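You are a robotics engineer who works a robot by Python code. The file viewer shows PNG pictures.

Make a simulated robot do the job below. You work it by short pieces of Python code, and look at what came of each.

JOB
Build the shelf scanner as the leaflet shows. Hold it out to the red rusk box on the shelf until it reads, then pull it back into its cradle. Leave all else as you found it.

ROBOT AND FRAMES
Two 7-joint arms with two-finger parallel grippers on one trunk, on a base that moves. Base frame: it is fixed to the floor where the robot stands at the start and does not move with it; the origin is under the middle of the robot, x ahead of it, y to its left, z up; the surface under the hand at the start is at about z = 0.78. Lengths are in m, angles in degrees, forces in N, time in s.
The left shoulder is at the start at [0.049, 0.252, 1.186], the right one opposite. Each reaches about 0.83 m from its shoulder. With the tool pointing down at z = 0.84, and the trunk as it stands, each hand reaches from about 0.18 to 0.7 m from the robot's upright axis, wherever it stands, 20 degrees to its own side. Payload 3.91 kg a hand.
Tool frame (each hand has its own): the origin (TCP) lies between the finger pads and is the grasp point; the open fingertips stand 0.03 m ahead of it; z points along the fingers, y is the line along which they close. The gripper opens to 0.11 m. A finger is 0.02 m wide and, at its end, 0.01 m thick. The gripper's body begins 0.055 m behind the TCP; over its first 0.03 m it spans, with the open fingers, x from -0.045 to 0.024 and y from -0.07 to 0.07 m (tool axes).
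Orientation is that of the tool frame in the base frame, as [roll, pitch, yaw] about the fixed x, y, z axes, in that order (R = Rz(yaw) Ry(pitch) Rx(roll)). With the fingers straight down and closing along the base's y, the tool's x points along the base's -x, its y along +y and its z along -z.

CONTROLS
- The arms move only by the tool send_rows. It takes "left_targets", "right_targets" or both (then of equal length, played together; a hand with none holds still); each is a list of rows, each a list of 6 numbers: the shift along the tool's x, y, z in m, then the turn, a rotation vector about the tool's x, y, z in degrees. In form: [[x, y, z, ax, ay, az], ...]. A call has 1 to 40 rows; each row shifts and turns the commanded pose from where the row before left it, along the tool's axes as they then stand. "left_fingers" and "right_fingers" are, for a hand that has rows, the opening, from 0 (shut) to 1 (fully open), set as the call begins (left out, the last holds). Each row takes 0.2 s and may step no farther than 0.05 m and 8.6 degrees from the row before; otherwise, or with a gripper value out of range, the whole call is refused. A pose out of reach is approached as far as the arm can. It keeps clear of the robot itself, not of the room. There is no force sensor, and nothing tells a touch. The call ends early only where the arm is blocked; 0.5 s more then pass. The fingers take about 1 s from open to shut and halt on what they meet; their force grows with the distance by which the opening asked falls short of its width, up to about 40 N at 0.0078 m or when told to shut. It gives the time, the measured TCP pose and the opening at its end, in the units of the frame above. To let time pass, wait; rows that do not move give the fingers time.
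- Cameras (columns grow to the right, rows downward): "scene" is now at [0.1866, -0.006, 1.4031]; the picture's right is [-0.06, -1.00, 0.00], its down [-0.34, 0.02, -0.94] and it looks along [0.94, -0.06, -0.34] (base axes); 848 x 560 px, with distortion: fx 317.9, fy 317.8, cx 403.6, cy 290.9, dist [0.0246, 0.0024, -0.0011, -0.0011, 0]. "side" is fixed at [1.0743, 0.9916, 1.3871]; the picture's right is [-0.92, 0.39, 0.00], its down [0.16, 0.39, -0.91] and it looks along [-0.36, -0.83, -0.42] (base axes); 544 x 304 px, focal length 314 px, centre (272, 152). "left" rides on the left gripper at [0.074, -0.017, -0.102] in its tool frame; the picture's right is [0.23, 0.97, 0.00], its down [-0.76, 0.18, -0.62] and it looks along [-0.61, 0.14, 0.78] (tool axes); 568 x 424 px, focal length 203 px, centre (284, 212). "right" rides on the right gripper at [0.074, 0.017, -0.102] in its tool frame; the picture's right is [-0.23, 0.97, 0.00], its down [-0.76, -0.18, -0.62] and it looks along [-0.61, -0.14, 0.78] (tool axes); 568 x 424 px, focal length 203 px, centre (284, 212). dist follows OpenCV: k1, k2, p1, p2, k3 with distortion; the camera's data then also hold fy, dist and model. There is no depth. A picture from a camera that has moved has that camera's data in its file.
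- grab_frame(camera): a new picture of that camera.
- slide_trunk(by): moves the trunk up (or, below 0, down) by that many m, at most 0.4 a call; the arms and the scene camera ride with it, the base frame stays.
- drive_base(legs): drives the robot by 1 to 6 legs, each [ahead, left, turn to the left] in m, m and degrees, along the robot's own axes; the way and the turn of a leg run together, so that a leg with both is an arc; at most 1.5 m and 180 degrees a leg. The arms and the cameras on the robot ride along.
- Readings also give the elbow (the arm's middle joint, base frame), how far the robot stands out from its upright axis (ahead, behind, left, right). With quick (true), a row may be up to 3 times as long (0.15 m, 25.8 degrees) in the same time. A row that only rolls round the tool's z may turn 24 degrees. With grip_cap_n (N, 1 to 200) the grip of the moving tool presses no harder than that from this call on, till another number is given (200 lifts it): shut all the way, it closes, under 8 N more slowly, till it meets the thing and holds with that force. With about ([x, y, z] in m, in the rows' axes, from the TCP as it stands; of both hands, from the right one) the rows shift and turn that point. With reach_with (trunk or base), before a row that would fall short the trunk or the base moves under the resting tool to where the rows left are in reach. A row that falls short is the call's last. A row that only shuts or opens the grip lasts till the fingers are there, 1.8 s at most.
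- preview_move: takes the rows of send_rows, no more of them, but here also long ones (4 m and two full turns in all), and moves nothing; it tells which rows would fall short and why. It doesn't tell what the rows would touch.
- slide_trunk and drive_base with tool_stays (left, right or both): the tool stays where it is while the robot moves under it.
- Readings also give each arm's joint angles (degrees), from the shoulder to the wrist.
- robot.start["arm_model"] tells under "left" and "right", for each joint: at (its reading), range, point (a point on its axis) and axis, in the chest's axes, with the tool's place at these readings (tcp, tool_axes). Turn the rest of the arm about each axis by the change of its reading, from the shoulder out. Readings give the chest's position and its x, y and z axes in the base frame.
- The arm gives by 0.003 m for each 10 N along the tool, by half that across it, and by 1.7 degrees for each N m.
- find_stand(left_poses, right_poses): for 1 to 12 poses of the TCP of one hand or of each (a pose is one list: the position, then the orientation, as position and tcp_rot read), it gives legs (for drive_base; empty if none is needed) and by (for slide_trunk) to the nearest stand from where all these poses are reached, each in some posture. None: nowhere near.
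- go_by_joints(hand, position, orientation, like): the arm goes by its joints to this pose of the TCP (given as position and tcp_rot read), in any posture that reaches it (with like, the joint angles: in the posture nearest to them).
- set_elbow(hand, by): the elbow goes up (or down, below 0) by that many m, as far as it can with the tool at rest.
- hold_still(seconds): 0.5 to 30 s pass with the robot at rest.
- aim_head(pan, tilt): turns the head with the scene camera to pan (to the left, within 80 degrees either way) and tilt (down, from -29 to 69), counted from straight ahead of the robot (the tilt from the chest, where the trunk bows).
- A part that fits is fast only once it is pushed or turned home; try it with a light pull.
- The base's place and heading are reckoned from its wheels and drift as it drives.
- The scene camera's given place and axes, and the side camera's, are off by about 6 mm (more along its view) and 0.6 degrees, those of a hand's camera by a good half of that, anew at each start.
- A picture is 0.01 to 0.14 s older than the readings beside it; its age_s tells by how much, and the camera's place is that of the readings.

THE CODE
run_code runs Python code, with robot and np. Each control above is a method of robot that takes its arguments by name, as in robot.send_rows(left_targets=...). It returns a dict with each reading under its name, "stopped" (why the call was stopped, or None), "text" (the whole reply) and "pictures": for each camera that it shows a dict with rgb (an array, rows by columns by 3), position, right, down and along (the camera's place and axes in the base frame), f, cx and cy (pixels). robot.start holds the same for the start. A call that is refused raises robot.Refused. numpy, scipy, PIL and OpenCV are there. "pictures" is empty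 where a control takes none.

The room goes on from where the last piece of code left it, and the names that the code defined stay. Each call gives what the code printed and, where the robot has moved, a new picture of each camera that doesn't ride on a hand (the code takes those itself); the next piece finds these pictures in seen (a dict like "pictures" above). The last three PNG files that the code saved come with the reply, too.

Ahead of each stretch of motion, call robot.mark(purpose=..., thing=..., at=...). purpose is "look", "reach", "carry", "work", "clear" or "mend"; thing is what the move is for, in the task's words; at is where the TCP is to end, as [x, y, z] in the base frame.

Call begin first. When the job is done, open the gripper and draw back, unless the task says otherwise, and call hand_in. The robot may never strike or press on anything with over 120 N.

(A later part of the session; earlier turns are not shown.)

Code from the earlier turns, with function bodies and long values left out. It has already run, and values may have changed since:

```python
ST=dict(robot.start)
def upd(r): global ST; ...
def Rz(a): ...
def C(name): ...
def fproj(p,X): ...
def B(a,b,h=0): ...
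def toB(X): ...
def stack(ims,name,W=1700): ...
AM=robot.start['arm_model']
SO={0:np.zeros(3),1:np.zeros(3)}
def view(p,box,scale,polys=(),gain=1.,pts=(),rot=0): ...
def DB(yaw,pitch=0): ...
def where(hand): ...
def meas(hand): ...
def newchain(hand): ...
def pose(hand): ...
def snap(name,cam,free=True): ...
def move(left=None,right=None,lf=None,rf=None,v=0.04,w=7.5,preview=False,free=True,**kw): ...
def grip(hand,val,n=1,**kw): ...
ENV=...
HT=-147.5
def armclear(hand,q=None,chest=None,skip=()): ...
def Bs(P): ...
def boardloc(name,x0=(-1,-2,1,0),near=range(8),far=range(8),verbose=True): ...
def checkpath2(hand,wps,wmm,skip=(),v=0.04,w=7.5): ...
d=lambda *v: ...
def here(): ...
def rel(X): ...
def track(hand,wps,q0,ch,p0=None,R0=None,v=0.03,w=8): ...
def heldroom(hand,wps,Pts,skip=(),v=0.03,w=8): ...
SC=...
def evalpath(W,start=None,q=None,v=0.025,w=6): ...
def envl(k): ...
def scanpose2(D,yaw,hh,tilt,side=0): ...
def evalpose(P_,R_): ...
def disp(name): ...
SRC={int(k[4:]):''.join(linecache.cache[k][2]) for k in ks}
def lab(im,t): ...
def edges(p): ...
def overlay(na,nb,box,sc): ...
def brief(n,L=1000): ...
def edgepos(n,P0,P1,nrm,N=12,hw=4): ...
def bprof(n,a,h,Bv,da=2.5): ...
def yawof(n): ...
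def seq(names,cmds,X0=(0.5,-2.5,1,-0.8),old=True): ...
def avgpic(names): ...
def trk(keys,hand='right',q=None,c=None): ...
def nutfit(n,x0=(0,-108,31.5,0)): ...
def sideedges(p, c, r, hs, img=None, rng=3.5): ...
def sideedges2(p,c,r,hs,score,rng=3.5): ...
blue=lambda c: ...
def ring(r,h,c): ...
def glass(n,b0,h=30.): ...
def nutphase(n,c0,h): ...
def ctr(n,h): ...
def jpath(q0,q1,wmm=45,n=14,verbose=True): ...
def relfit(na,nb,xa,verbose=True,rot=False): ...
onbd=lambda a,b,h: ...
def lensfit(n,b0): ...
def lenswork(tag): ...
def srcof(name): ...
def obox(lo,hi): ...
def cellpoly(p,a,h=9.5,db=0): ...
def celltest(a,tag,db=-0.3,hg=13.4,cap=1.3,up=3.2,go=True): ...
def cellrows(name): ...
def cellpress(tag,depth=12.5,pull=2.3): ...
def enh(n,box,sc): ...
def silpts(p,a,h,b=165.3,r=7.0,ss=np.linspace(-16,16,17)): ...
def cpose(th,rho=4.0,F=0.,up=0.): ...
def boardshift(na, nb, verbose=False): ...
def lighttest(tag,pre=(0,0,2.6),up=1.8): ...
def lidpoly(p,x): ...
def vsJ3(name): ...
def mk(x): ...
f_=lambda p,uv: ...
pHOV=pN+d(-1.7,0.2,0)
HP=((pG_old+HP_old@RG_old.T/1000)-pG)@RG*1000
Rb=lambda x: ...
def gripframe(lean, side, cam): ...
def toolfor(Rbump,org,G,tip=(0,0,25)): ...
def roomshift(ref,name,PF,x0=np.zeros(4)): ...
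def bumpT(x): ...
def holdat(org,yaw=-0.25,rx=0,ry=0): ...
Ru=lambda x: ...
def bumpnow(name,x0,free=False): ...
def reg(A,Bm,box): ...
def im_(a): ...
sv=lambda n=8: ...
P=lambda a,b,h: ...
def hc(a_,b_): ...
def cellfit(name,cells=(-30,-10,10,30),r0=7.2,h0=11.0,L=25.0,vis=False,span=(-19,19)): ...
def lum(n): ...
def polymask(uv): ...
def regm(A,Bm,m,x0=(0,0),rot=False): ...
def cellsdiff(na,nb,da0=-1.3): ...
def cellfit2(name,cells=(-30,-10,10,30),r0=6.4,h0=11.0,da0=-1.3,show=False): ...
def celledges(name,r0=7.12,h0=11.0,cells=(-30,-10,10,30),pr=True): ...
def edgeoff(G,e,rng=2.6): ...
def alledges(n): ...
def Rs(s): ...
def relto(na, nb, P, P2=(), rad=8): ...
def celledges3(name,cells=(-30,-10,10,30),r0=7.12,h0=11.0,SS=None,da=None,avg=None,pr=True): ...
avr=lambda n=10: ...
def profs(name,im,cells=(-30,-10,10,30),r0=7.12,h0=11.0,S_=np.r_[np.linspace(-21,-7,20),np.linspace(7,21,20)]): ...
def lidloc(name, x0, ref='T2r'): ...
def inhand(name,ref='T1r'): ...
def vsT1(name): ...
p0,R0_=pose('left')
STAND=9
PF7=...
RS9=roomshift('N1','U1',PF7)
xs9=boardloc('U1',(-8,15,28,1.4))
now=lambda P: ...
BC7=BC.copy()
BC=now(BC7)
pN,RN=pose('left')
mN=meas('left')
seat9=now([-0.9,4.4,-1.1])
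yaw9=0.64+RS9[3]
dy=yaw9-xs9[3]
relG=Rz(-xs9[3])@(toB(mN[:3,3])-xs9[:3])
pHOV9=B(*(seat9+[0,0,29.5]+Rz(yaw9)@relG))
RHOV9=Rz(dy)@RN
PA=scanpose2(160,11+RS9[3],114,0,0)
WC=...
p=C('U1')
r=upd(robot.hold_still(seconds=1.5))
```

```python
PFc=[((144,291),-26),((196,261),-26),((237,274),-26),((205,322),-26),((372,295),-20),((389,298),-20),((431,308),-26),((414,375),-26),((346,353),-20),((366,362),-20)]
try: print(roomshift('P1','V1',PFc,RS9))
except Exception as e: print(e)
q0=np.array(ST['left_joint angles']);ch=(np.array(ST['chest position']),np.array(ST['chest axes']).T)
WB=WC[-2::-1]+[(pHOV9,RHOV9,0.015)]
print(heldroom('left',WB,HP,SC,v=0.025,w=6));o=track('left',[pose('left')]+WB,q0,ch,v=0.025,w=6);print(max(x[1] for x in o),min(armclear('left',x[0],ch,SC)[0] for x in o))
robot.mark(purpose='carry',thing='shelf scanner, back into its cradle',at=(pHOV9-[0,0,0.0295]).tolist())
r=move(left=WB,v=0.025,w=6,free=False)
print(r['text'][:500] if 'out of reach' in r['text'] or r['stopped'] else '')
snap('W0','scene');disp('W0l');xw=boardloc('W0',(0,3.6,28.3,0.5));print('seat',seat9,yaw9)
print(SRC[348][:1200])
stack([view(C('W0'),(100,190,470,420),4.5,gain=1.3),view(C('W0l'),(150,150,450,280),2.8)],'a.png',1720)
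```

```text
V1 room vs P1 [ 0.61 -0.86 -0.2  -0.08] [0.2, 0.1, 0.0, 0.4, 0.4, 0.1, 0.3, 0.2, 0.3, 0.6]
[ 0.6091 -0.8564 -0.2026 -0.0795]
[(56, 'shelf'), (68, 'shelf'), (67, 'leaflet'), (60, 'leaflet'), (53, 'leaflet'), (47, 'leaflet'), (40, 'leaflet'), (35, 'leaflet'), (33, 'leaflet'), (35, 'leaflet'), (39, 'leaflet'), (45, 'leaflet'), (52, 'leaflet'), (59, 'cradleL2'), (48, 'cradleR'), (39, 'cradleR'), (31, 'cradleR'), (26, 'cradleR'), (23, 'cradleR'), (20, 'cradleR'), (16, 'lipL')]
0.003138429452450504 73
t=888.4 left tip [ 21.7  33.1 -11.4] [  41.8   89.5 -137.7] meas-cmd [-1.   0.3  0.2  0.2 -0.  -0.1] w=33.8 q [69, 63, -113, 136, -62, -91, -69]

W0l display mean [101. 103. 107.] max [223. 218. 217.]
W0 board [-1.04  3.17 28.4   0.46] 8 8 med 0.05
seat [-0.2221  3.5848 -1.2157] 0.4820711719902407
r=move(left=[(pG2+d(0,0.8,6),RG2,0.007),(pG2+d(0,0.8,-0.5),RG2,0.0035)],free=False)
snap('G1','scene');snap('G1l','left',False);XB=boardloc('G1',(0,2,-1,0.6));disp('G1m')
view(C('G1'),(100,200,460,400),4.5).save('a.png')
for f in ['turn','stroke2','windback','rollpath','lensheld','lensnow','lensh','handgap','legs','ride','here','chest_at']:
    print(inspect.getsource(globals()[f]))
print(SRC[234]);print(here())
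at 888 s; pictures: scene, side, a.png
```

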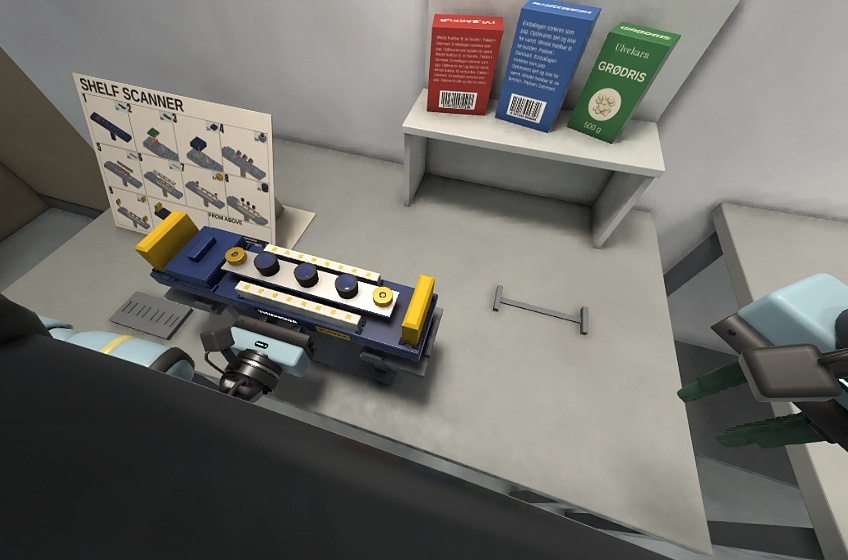

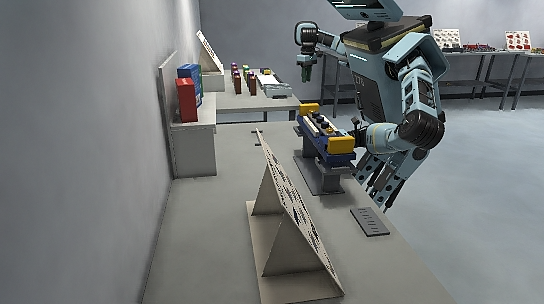

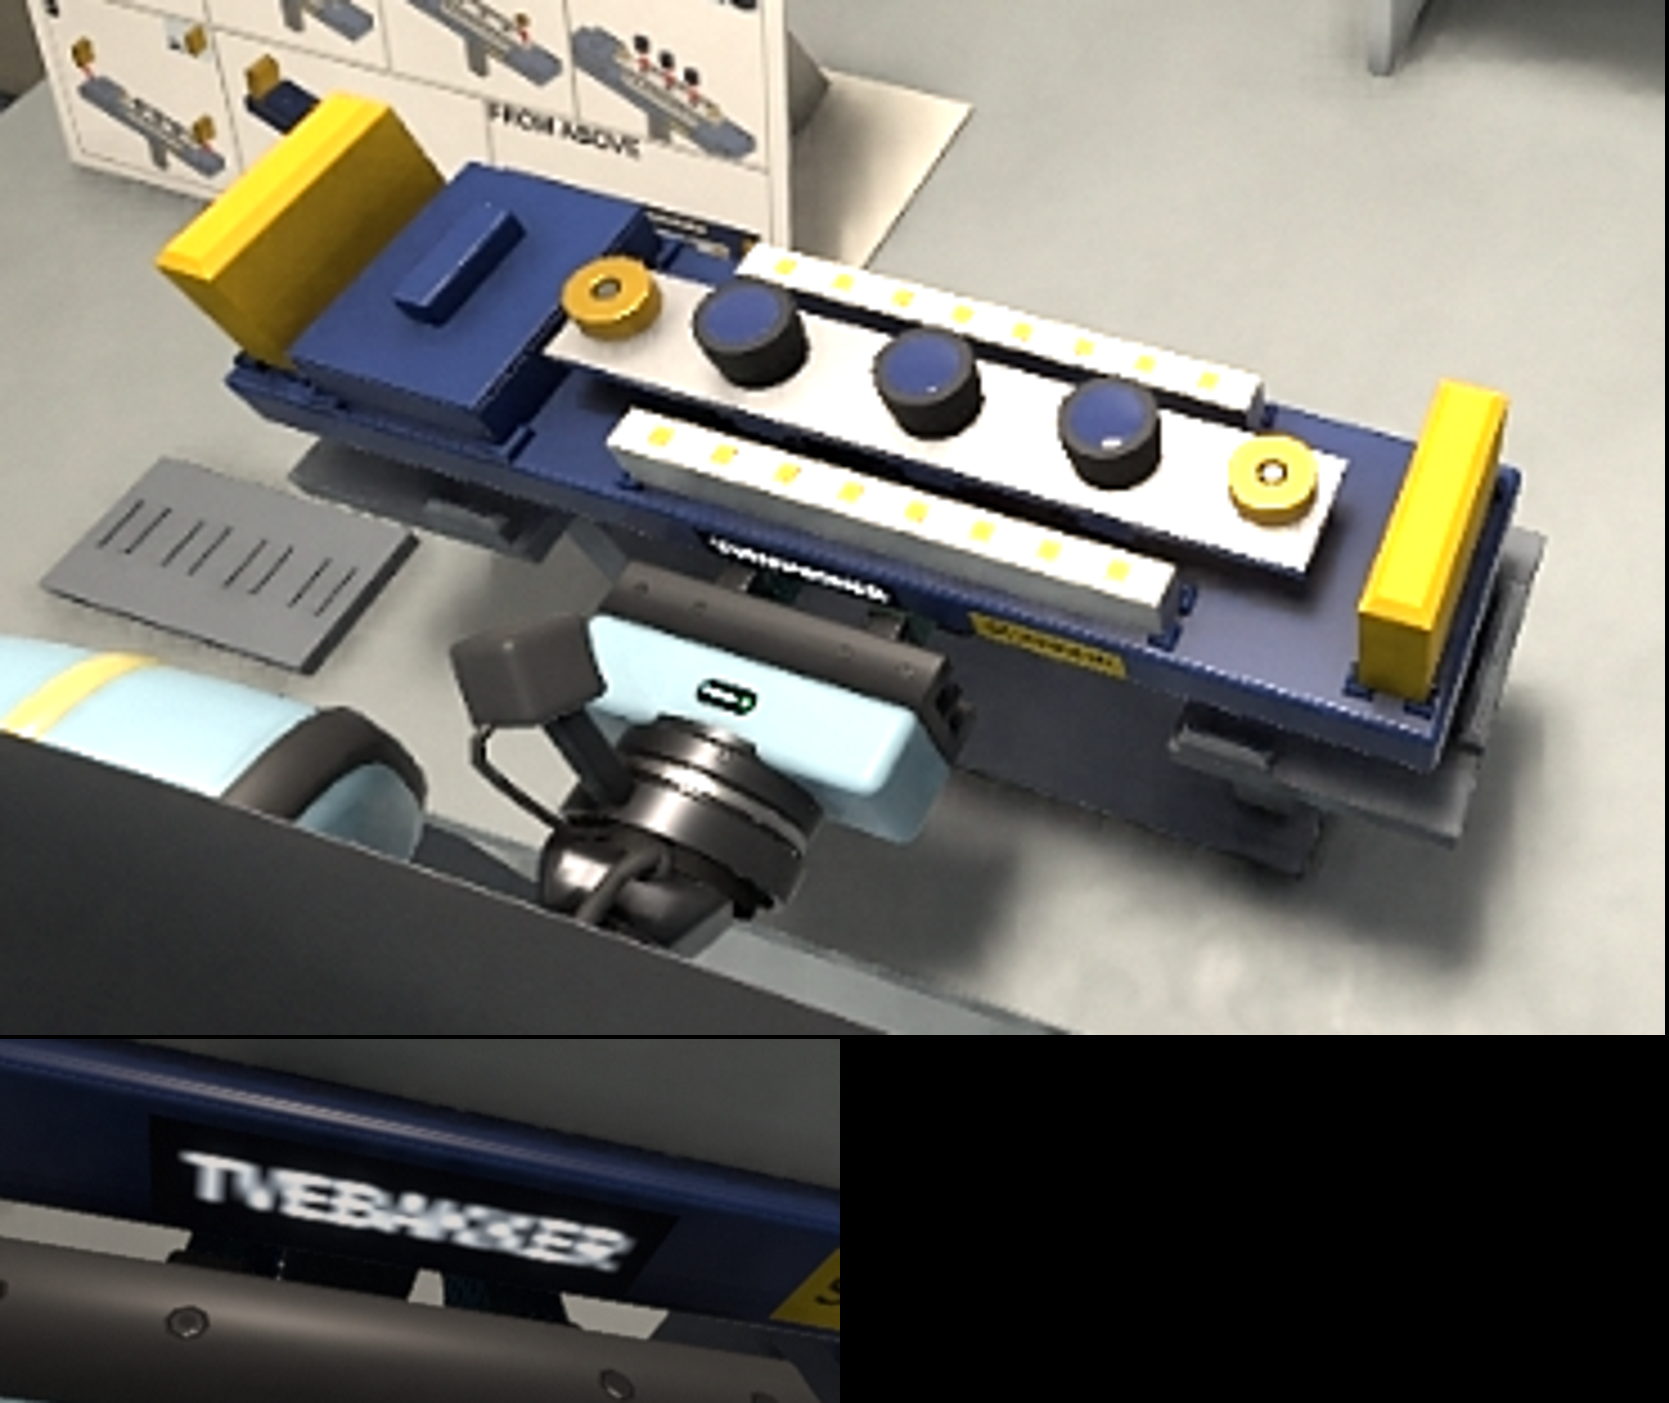

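```python
p0,R0_=pose('left')
r=move(left=[(p0+d(0.5,0.4,-23),R0_,0.008),(p0+d(0.5,0.4,-30.2),R0_,0.003)],free=False)
snap('W1','scene');disp('W1l');xw=boardloc('W1',(0,3.6,-1.2,0.5));print('seat',seat9,yaw9)
p1,R1_=pose('left');ch=(np.array(ST['chest position']),np.array(ST['chest axes']).T);q0=np.array(ST['left_joint angles'])
for k in SC: pass
for nm,WO in(('back',[(p1+d(-105,0,-2),R1_,0.02)]),('back-left',[(p1+d(-55,0,-2),R1_,0.015),(p1+d(-110,25,-2),R1_,0.02)])):
    o=track('left',[pose('left')]+WO,q0,ch,v=0.02,w=6);print(nm,[np.round(x[0]).astype(int).tolist() for x in o[::2]],max(x[1] for x in o),min(armclear('left',x[0],ch,SC)[0] for x in o))
    move(left=WO,preview=True)
print(ENV['handle'][:2],ENV['board'][:2],toB(p1))
for n in range(300,318):
    if 'robot.mark' in SRC[n] and 'handle' in SRC[n]: print('##',n,SRC[n][:900])
```

```text
t=889.8 left tip [ 22.2  33.5 -41.6] [  41.8   89.5 -137.7] meas-cmd [-0.  -0.5  0.7  0.2 -0.2  0. ] w=33.8 q [66, 60, -113, 130, -64, -91, -65]
W1l display mean [106. 109. 112.] max [234. 230. 228.]
W1 board [ 0.43  3.31 -0.85  0.53] 8 8 med 0.05
seat [-0.2221  3.5848 -1.2157] 0.4820711719902407
back [[64, 61, -111, 130, -64, -90, -66], [57, 62, -110, 133, -70, -91, -67], [49, 63, -108, 135, -76, -93, -69], [41, 64, -106, 136, -83, -95, -70]] 0.0020468082232478284 87
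6 rows: every row is in reach
back-left [[64, 61, -111, 130, -64, -90, -66], [58, 62, -109, 132, -69, -91, -67], [51, 63, -107, 134, -74, -92, -68], [45, 66, -106, 135, -79, -92, -67], [39, 69, -105, 135, -84, -93, -65]] 0.0018428550070599115 87
8 rows: every row is in reach
(array([ -0.7572,  33.7513, -73.6801]), array([17.5, 17.5, 47.5])) (array([ -0.7567,  33.2513, -12.6801]), array([ 48. , 206.5,  13.5])) [ -6.8115  33.2328 -41.383 ]
## 301 robot.mark(purpose='reach',thing='shelf scanner handle',at=B(15,30,-58).tolist())
r=move(left=A[:4],lf=0.62)
print(r['text'][:1200])
snap('F2','scene');snap('F2l','left')
view(C('F2l'),(0,0,568,424),3,gain=1.3).save('a.png')

## 306 RE=DB(180,-86)
qE,e=ikj(B(*E),RE,qE,0,-15);print(np.round(qE),e,jeval(q0,qE))
eul=Rot.from_matrix(RE).as_euler('xyz',degrees=True);print(eul)
assert jeval(q0,qE)[0]>=28
robot.mark(purpose='reach',thing='shelf scanner handle',at=B(15,30,-58).tolist())
r=upd(robot.go_by_joints(hand='left',position=B(*E).tolist(),orientation=eul.tolist(),like=qE.tolist()))
newchain('left');print(r['text'][:700]);print(toB(pose('left')[0]))
snap('F3','scene');snap('F3l','left')
view(C('F3l'),(0,0,568,424),3,gain=1.3).save('a.png')

## 312 BC=np.array([466,-95.5,93.5])
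PG=np.array([-4,31,-40.])
W=[(B(-60,31,-40),RH,0.025),(B(*PG),RH,0.018)]
checkpath2('left',W,60)
robot.mark(purpose='reach',thing='shelf scanner handle',at=B(*PG).tolist())
r=move(left=W,lf=0.5)
snap('F5','scene');snap('F5l','left')
stack([view(C('F5l'),(0,0,568,300),3,gain=1.5),drawboxes(C('F5l'),bx,(0,0,568,300),3)],'a.png')
print(toB(meas('left')[:3,3]))
at 890 s; pictures: scene, side
```

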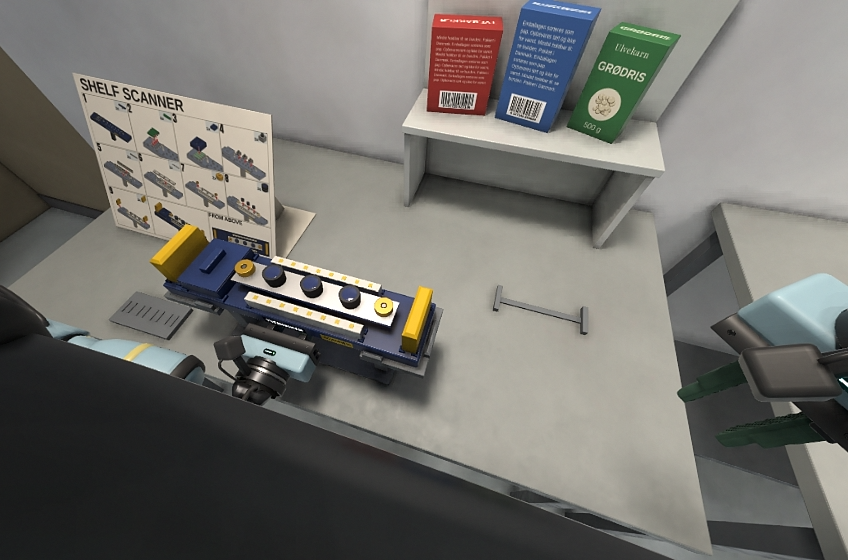

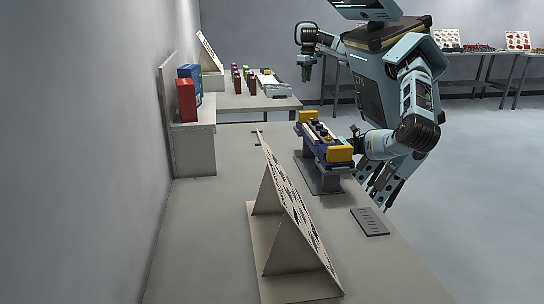

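```python
WO=[(p1+d(-12,0,-3),R1_,0.008),(p1+d(-60,0,-3),R1_,0.018),(p1+d(-115,22,-2),R1_,0.025),(p1+d(-150,75,10),R1_,0.03)]
o=track('left',[pose('left')]+WO,q0,ch,v=0.02,w=6);print([np.round(x[0]).astype(int).tolist() for x in o[::3]],max(x[1] for x in o),min(armclear('left',x[0],ch,SC)[0] for x in o))
checkpath2('left',WO,62,skip=('handle',))
r=move(left=WO,preview=True)
if 'every row is in reach' not in r['text']: WO=WO[:3]
robot.mark(purpose='clear',thing='shelf scanner',at=WO[-1][0].tolist())
grip('left',0.56)
r=move(left=WO,free=False)
snap('W2','scene');snap('W2l','left',False);snap('W2s','side');print(boardloc('W2',(0,3.6,-1.2,0.5)))
stack([view(C('W2'),(100,190,470,420),4.5,gain=1.3),view(C('W2l'),(0,0,568,300),1.9,gain=1.2),view(C('W2s'),(280,90,400,200),5,gain=1.2)],'a.png',1720)
```

```text
[[64, 61, -111, 130, -64, -90, -66], [56, 62, -108, 132, -69, -90, -67], [46, 65, -106, 135, -78, -92, -68], [36, 72, -105, 136, -87, -94, -63]] 0.001982257038895197 87
least room 5.2 board finger row 0 of 11 [5, 6, 6, 7, 8, 9, 25, 41, 54, 56, 64]
11 rows: every row is in reach
t=890.5 left grip w=62.0 meas-cmd [-0.2 -1.  -0.1  0.1  0.2 -0. ] None
t=893.6 left tip [-127.8  108.5  -31.6] [  41.8   89.5 -137.7] meas-cmd [ 0.8 -0.6  0.1  0.1  0.3  0.1] w=62.0 q [46, 78, -120, 136, -90, -97, -56]
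W2 board [ 0.35  3.29 -0.83  0.53] 8 8 med 0.05
[ 0.349   3.2931 -0.8271  0.5298]
at 894 s; pictures: scene, side, a.png
```

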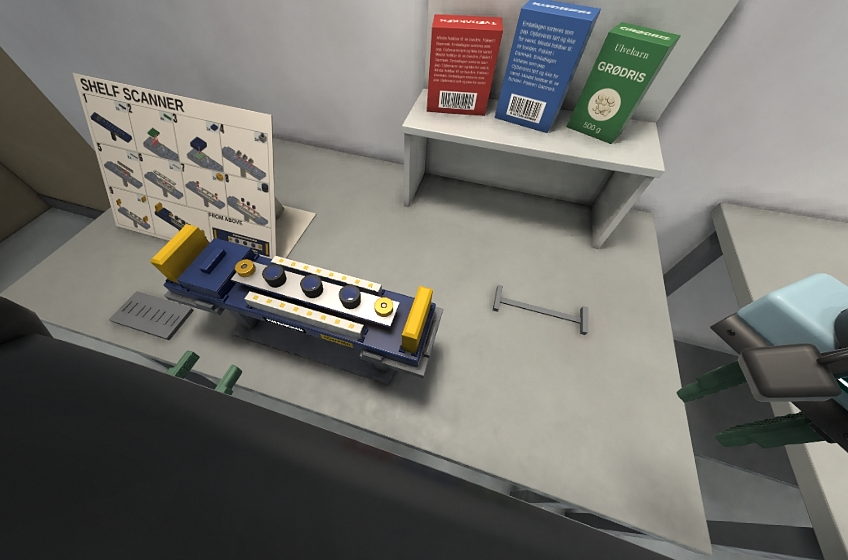

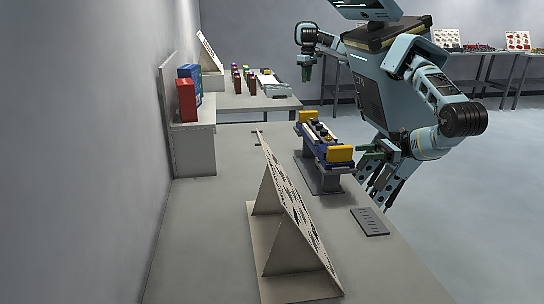

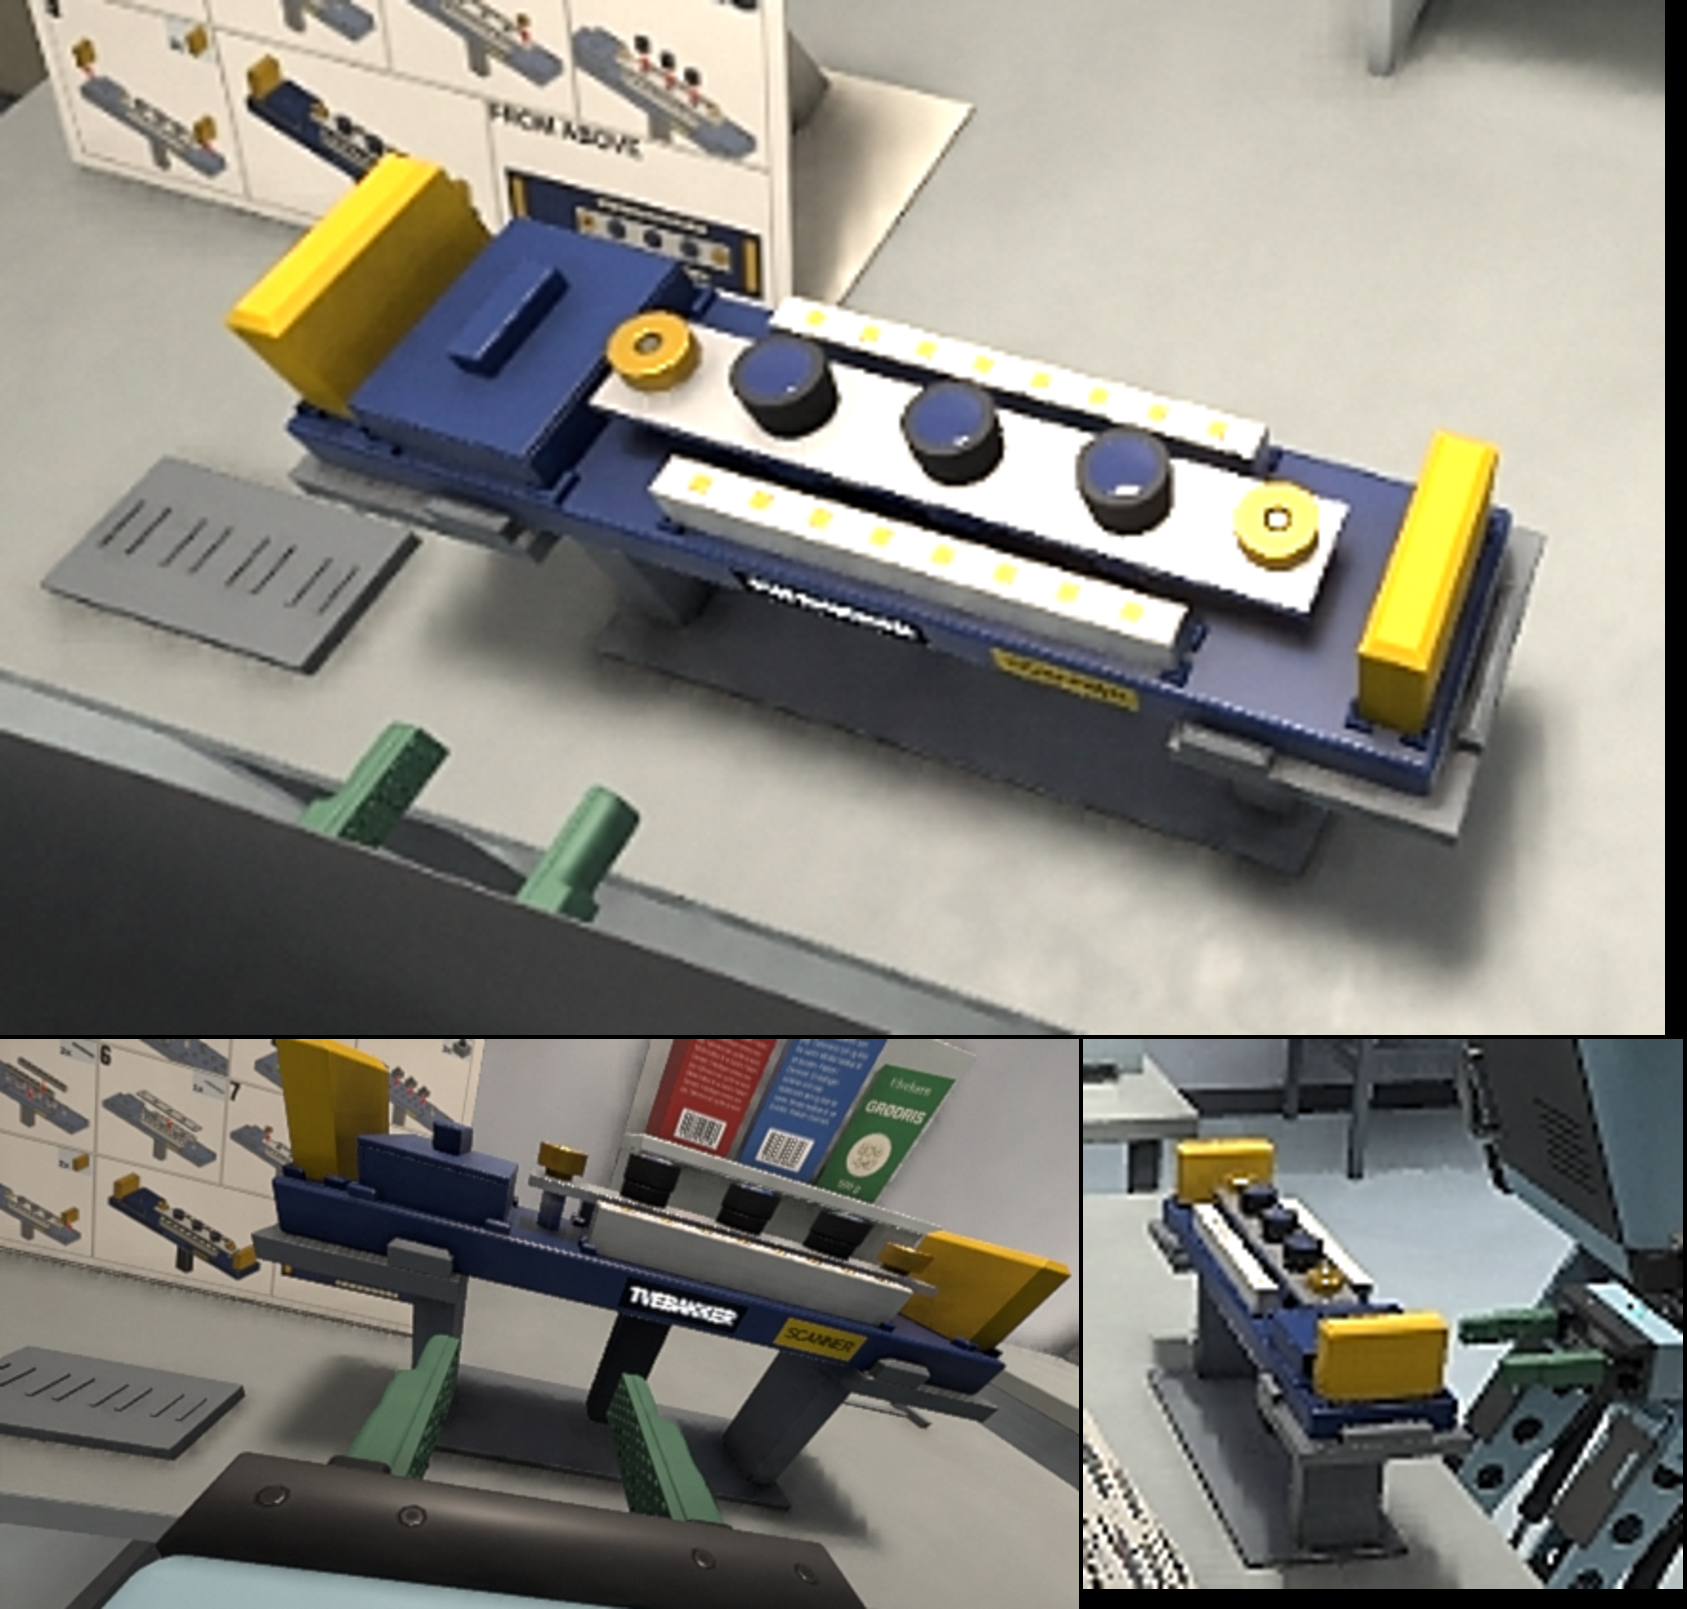

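```python
S0=robot.start['pictures']['side']['rgb'];S1=C('W2s')['rgb']
for nm,bx in [('red box',(174,76,200,124)),('blue box',(176,62,204,80)),('leaflet',(250,190,340,290)),('cell rack edge',(362,228,392,240)),('cradle foot',(310,185,346,199)),('other table',(222,58,262,96))]:
    print(nm,reg(S0,S1,bx))
q=dict(C('W2s'));q['rgb']=S0
stack([view(q,(140,20,440,304),2.8),view(C('W2s'),(140,20,440,304),2.8)],'a.png',1720)
```

```text
red box (array([0., 0., 1.]), 1.5)
blue box (array([-0.,  0.,  1.]), 2.0)
leaflet (array([0.  , 0.01, 0.99]), 11.6)
cell rack edge (array([-0.07,  0.08,  0.94]), 23.6)
cradle foot (array([0.07, 0.02, 1.02]), 2.9)
other table (array([ 0.  , -0.  ,  0.99]), 2.4)
at 894 s; pictures: a.png
```

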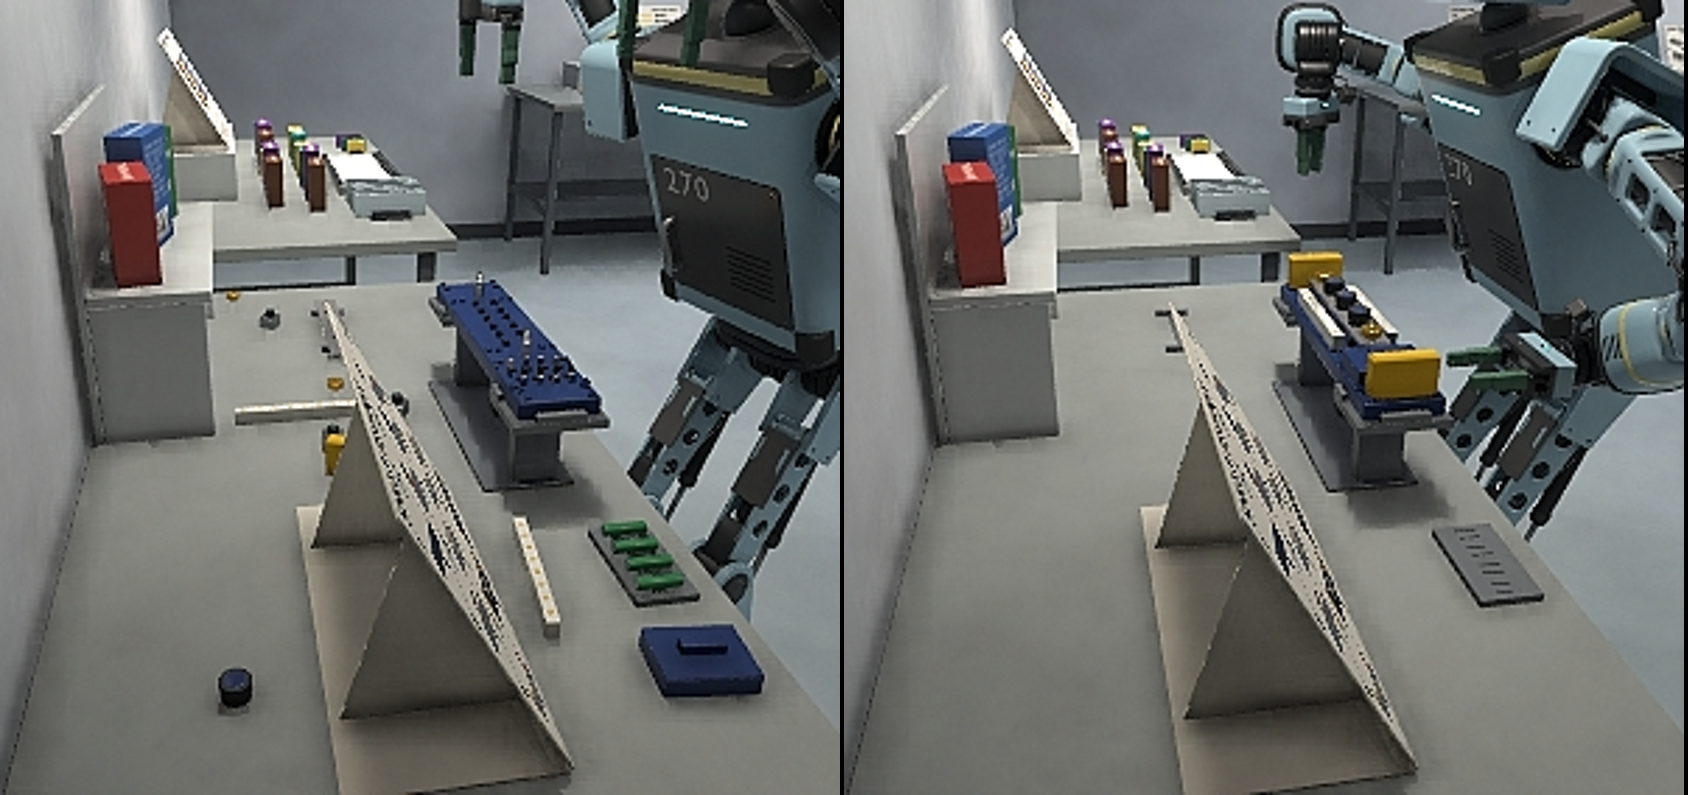

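Request:
hand_in()

```text
Handed in.
```

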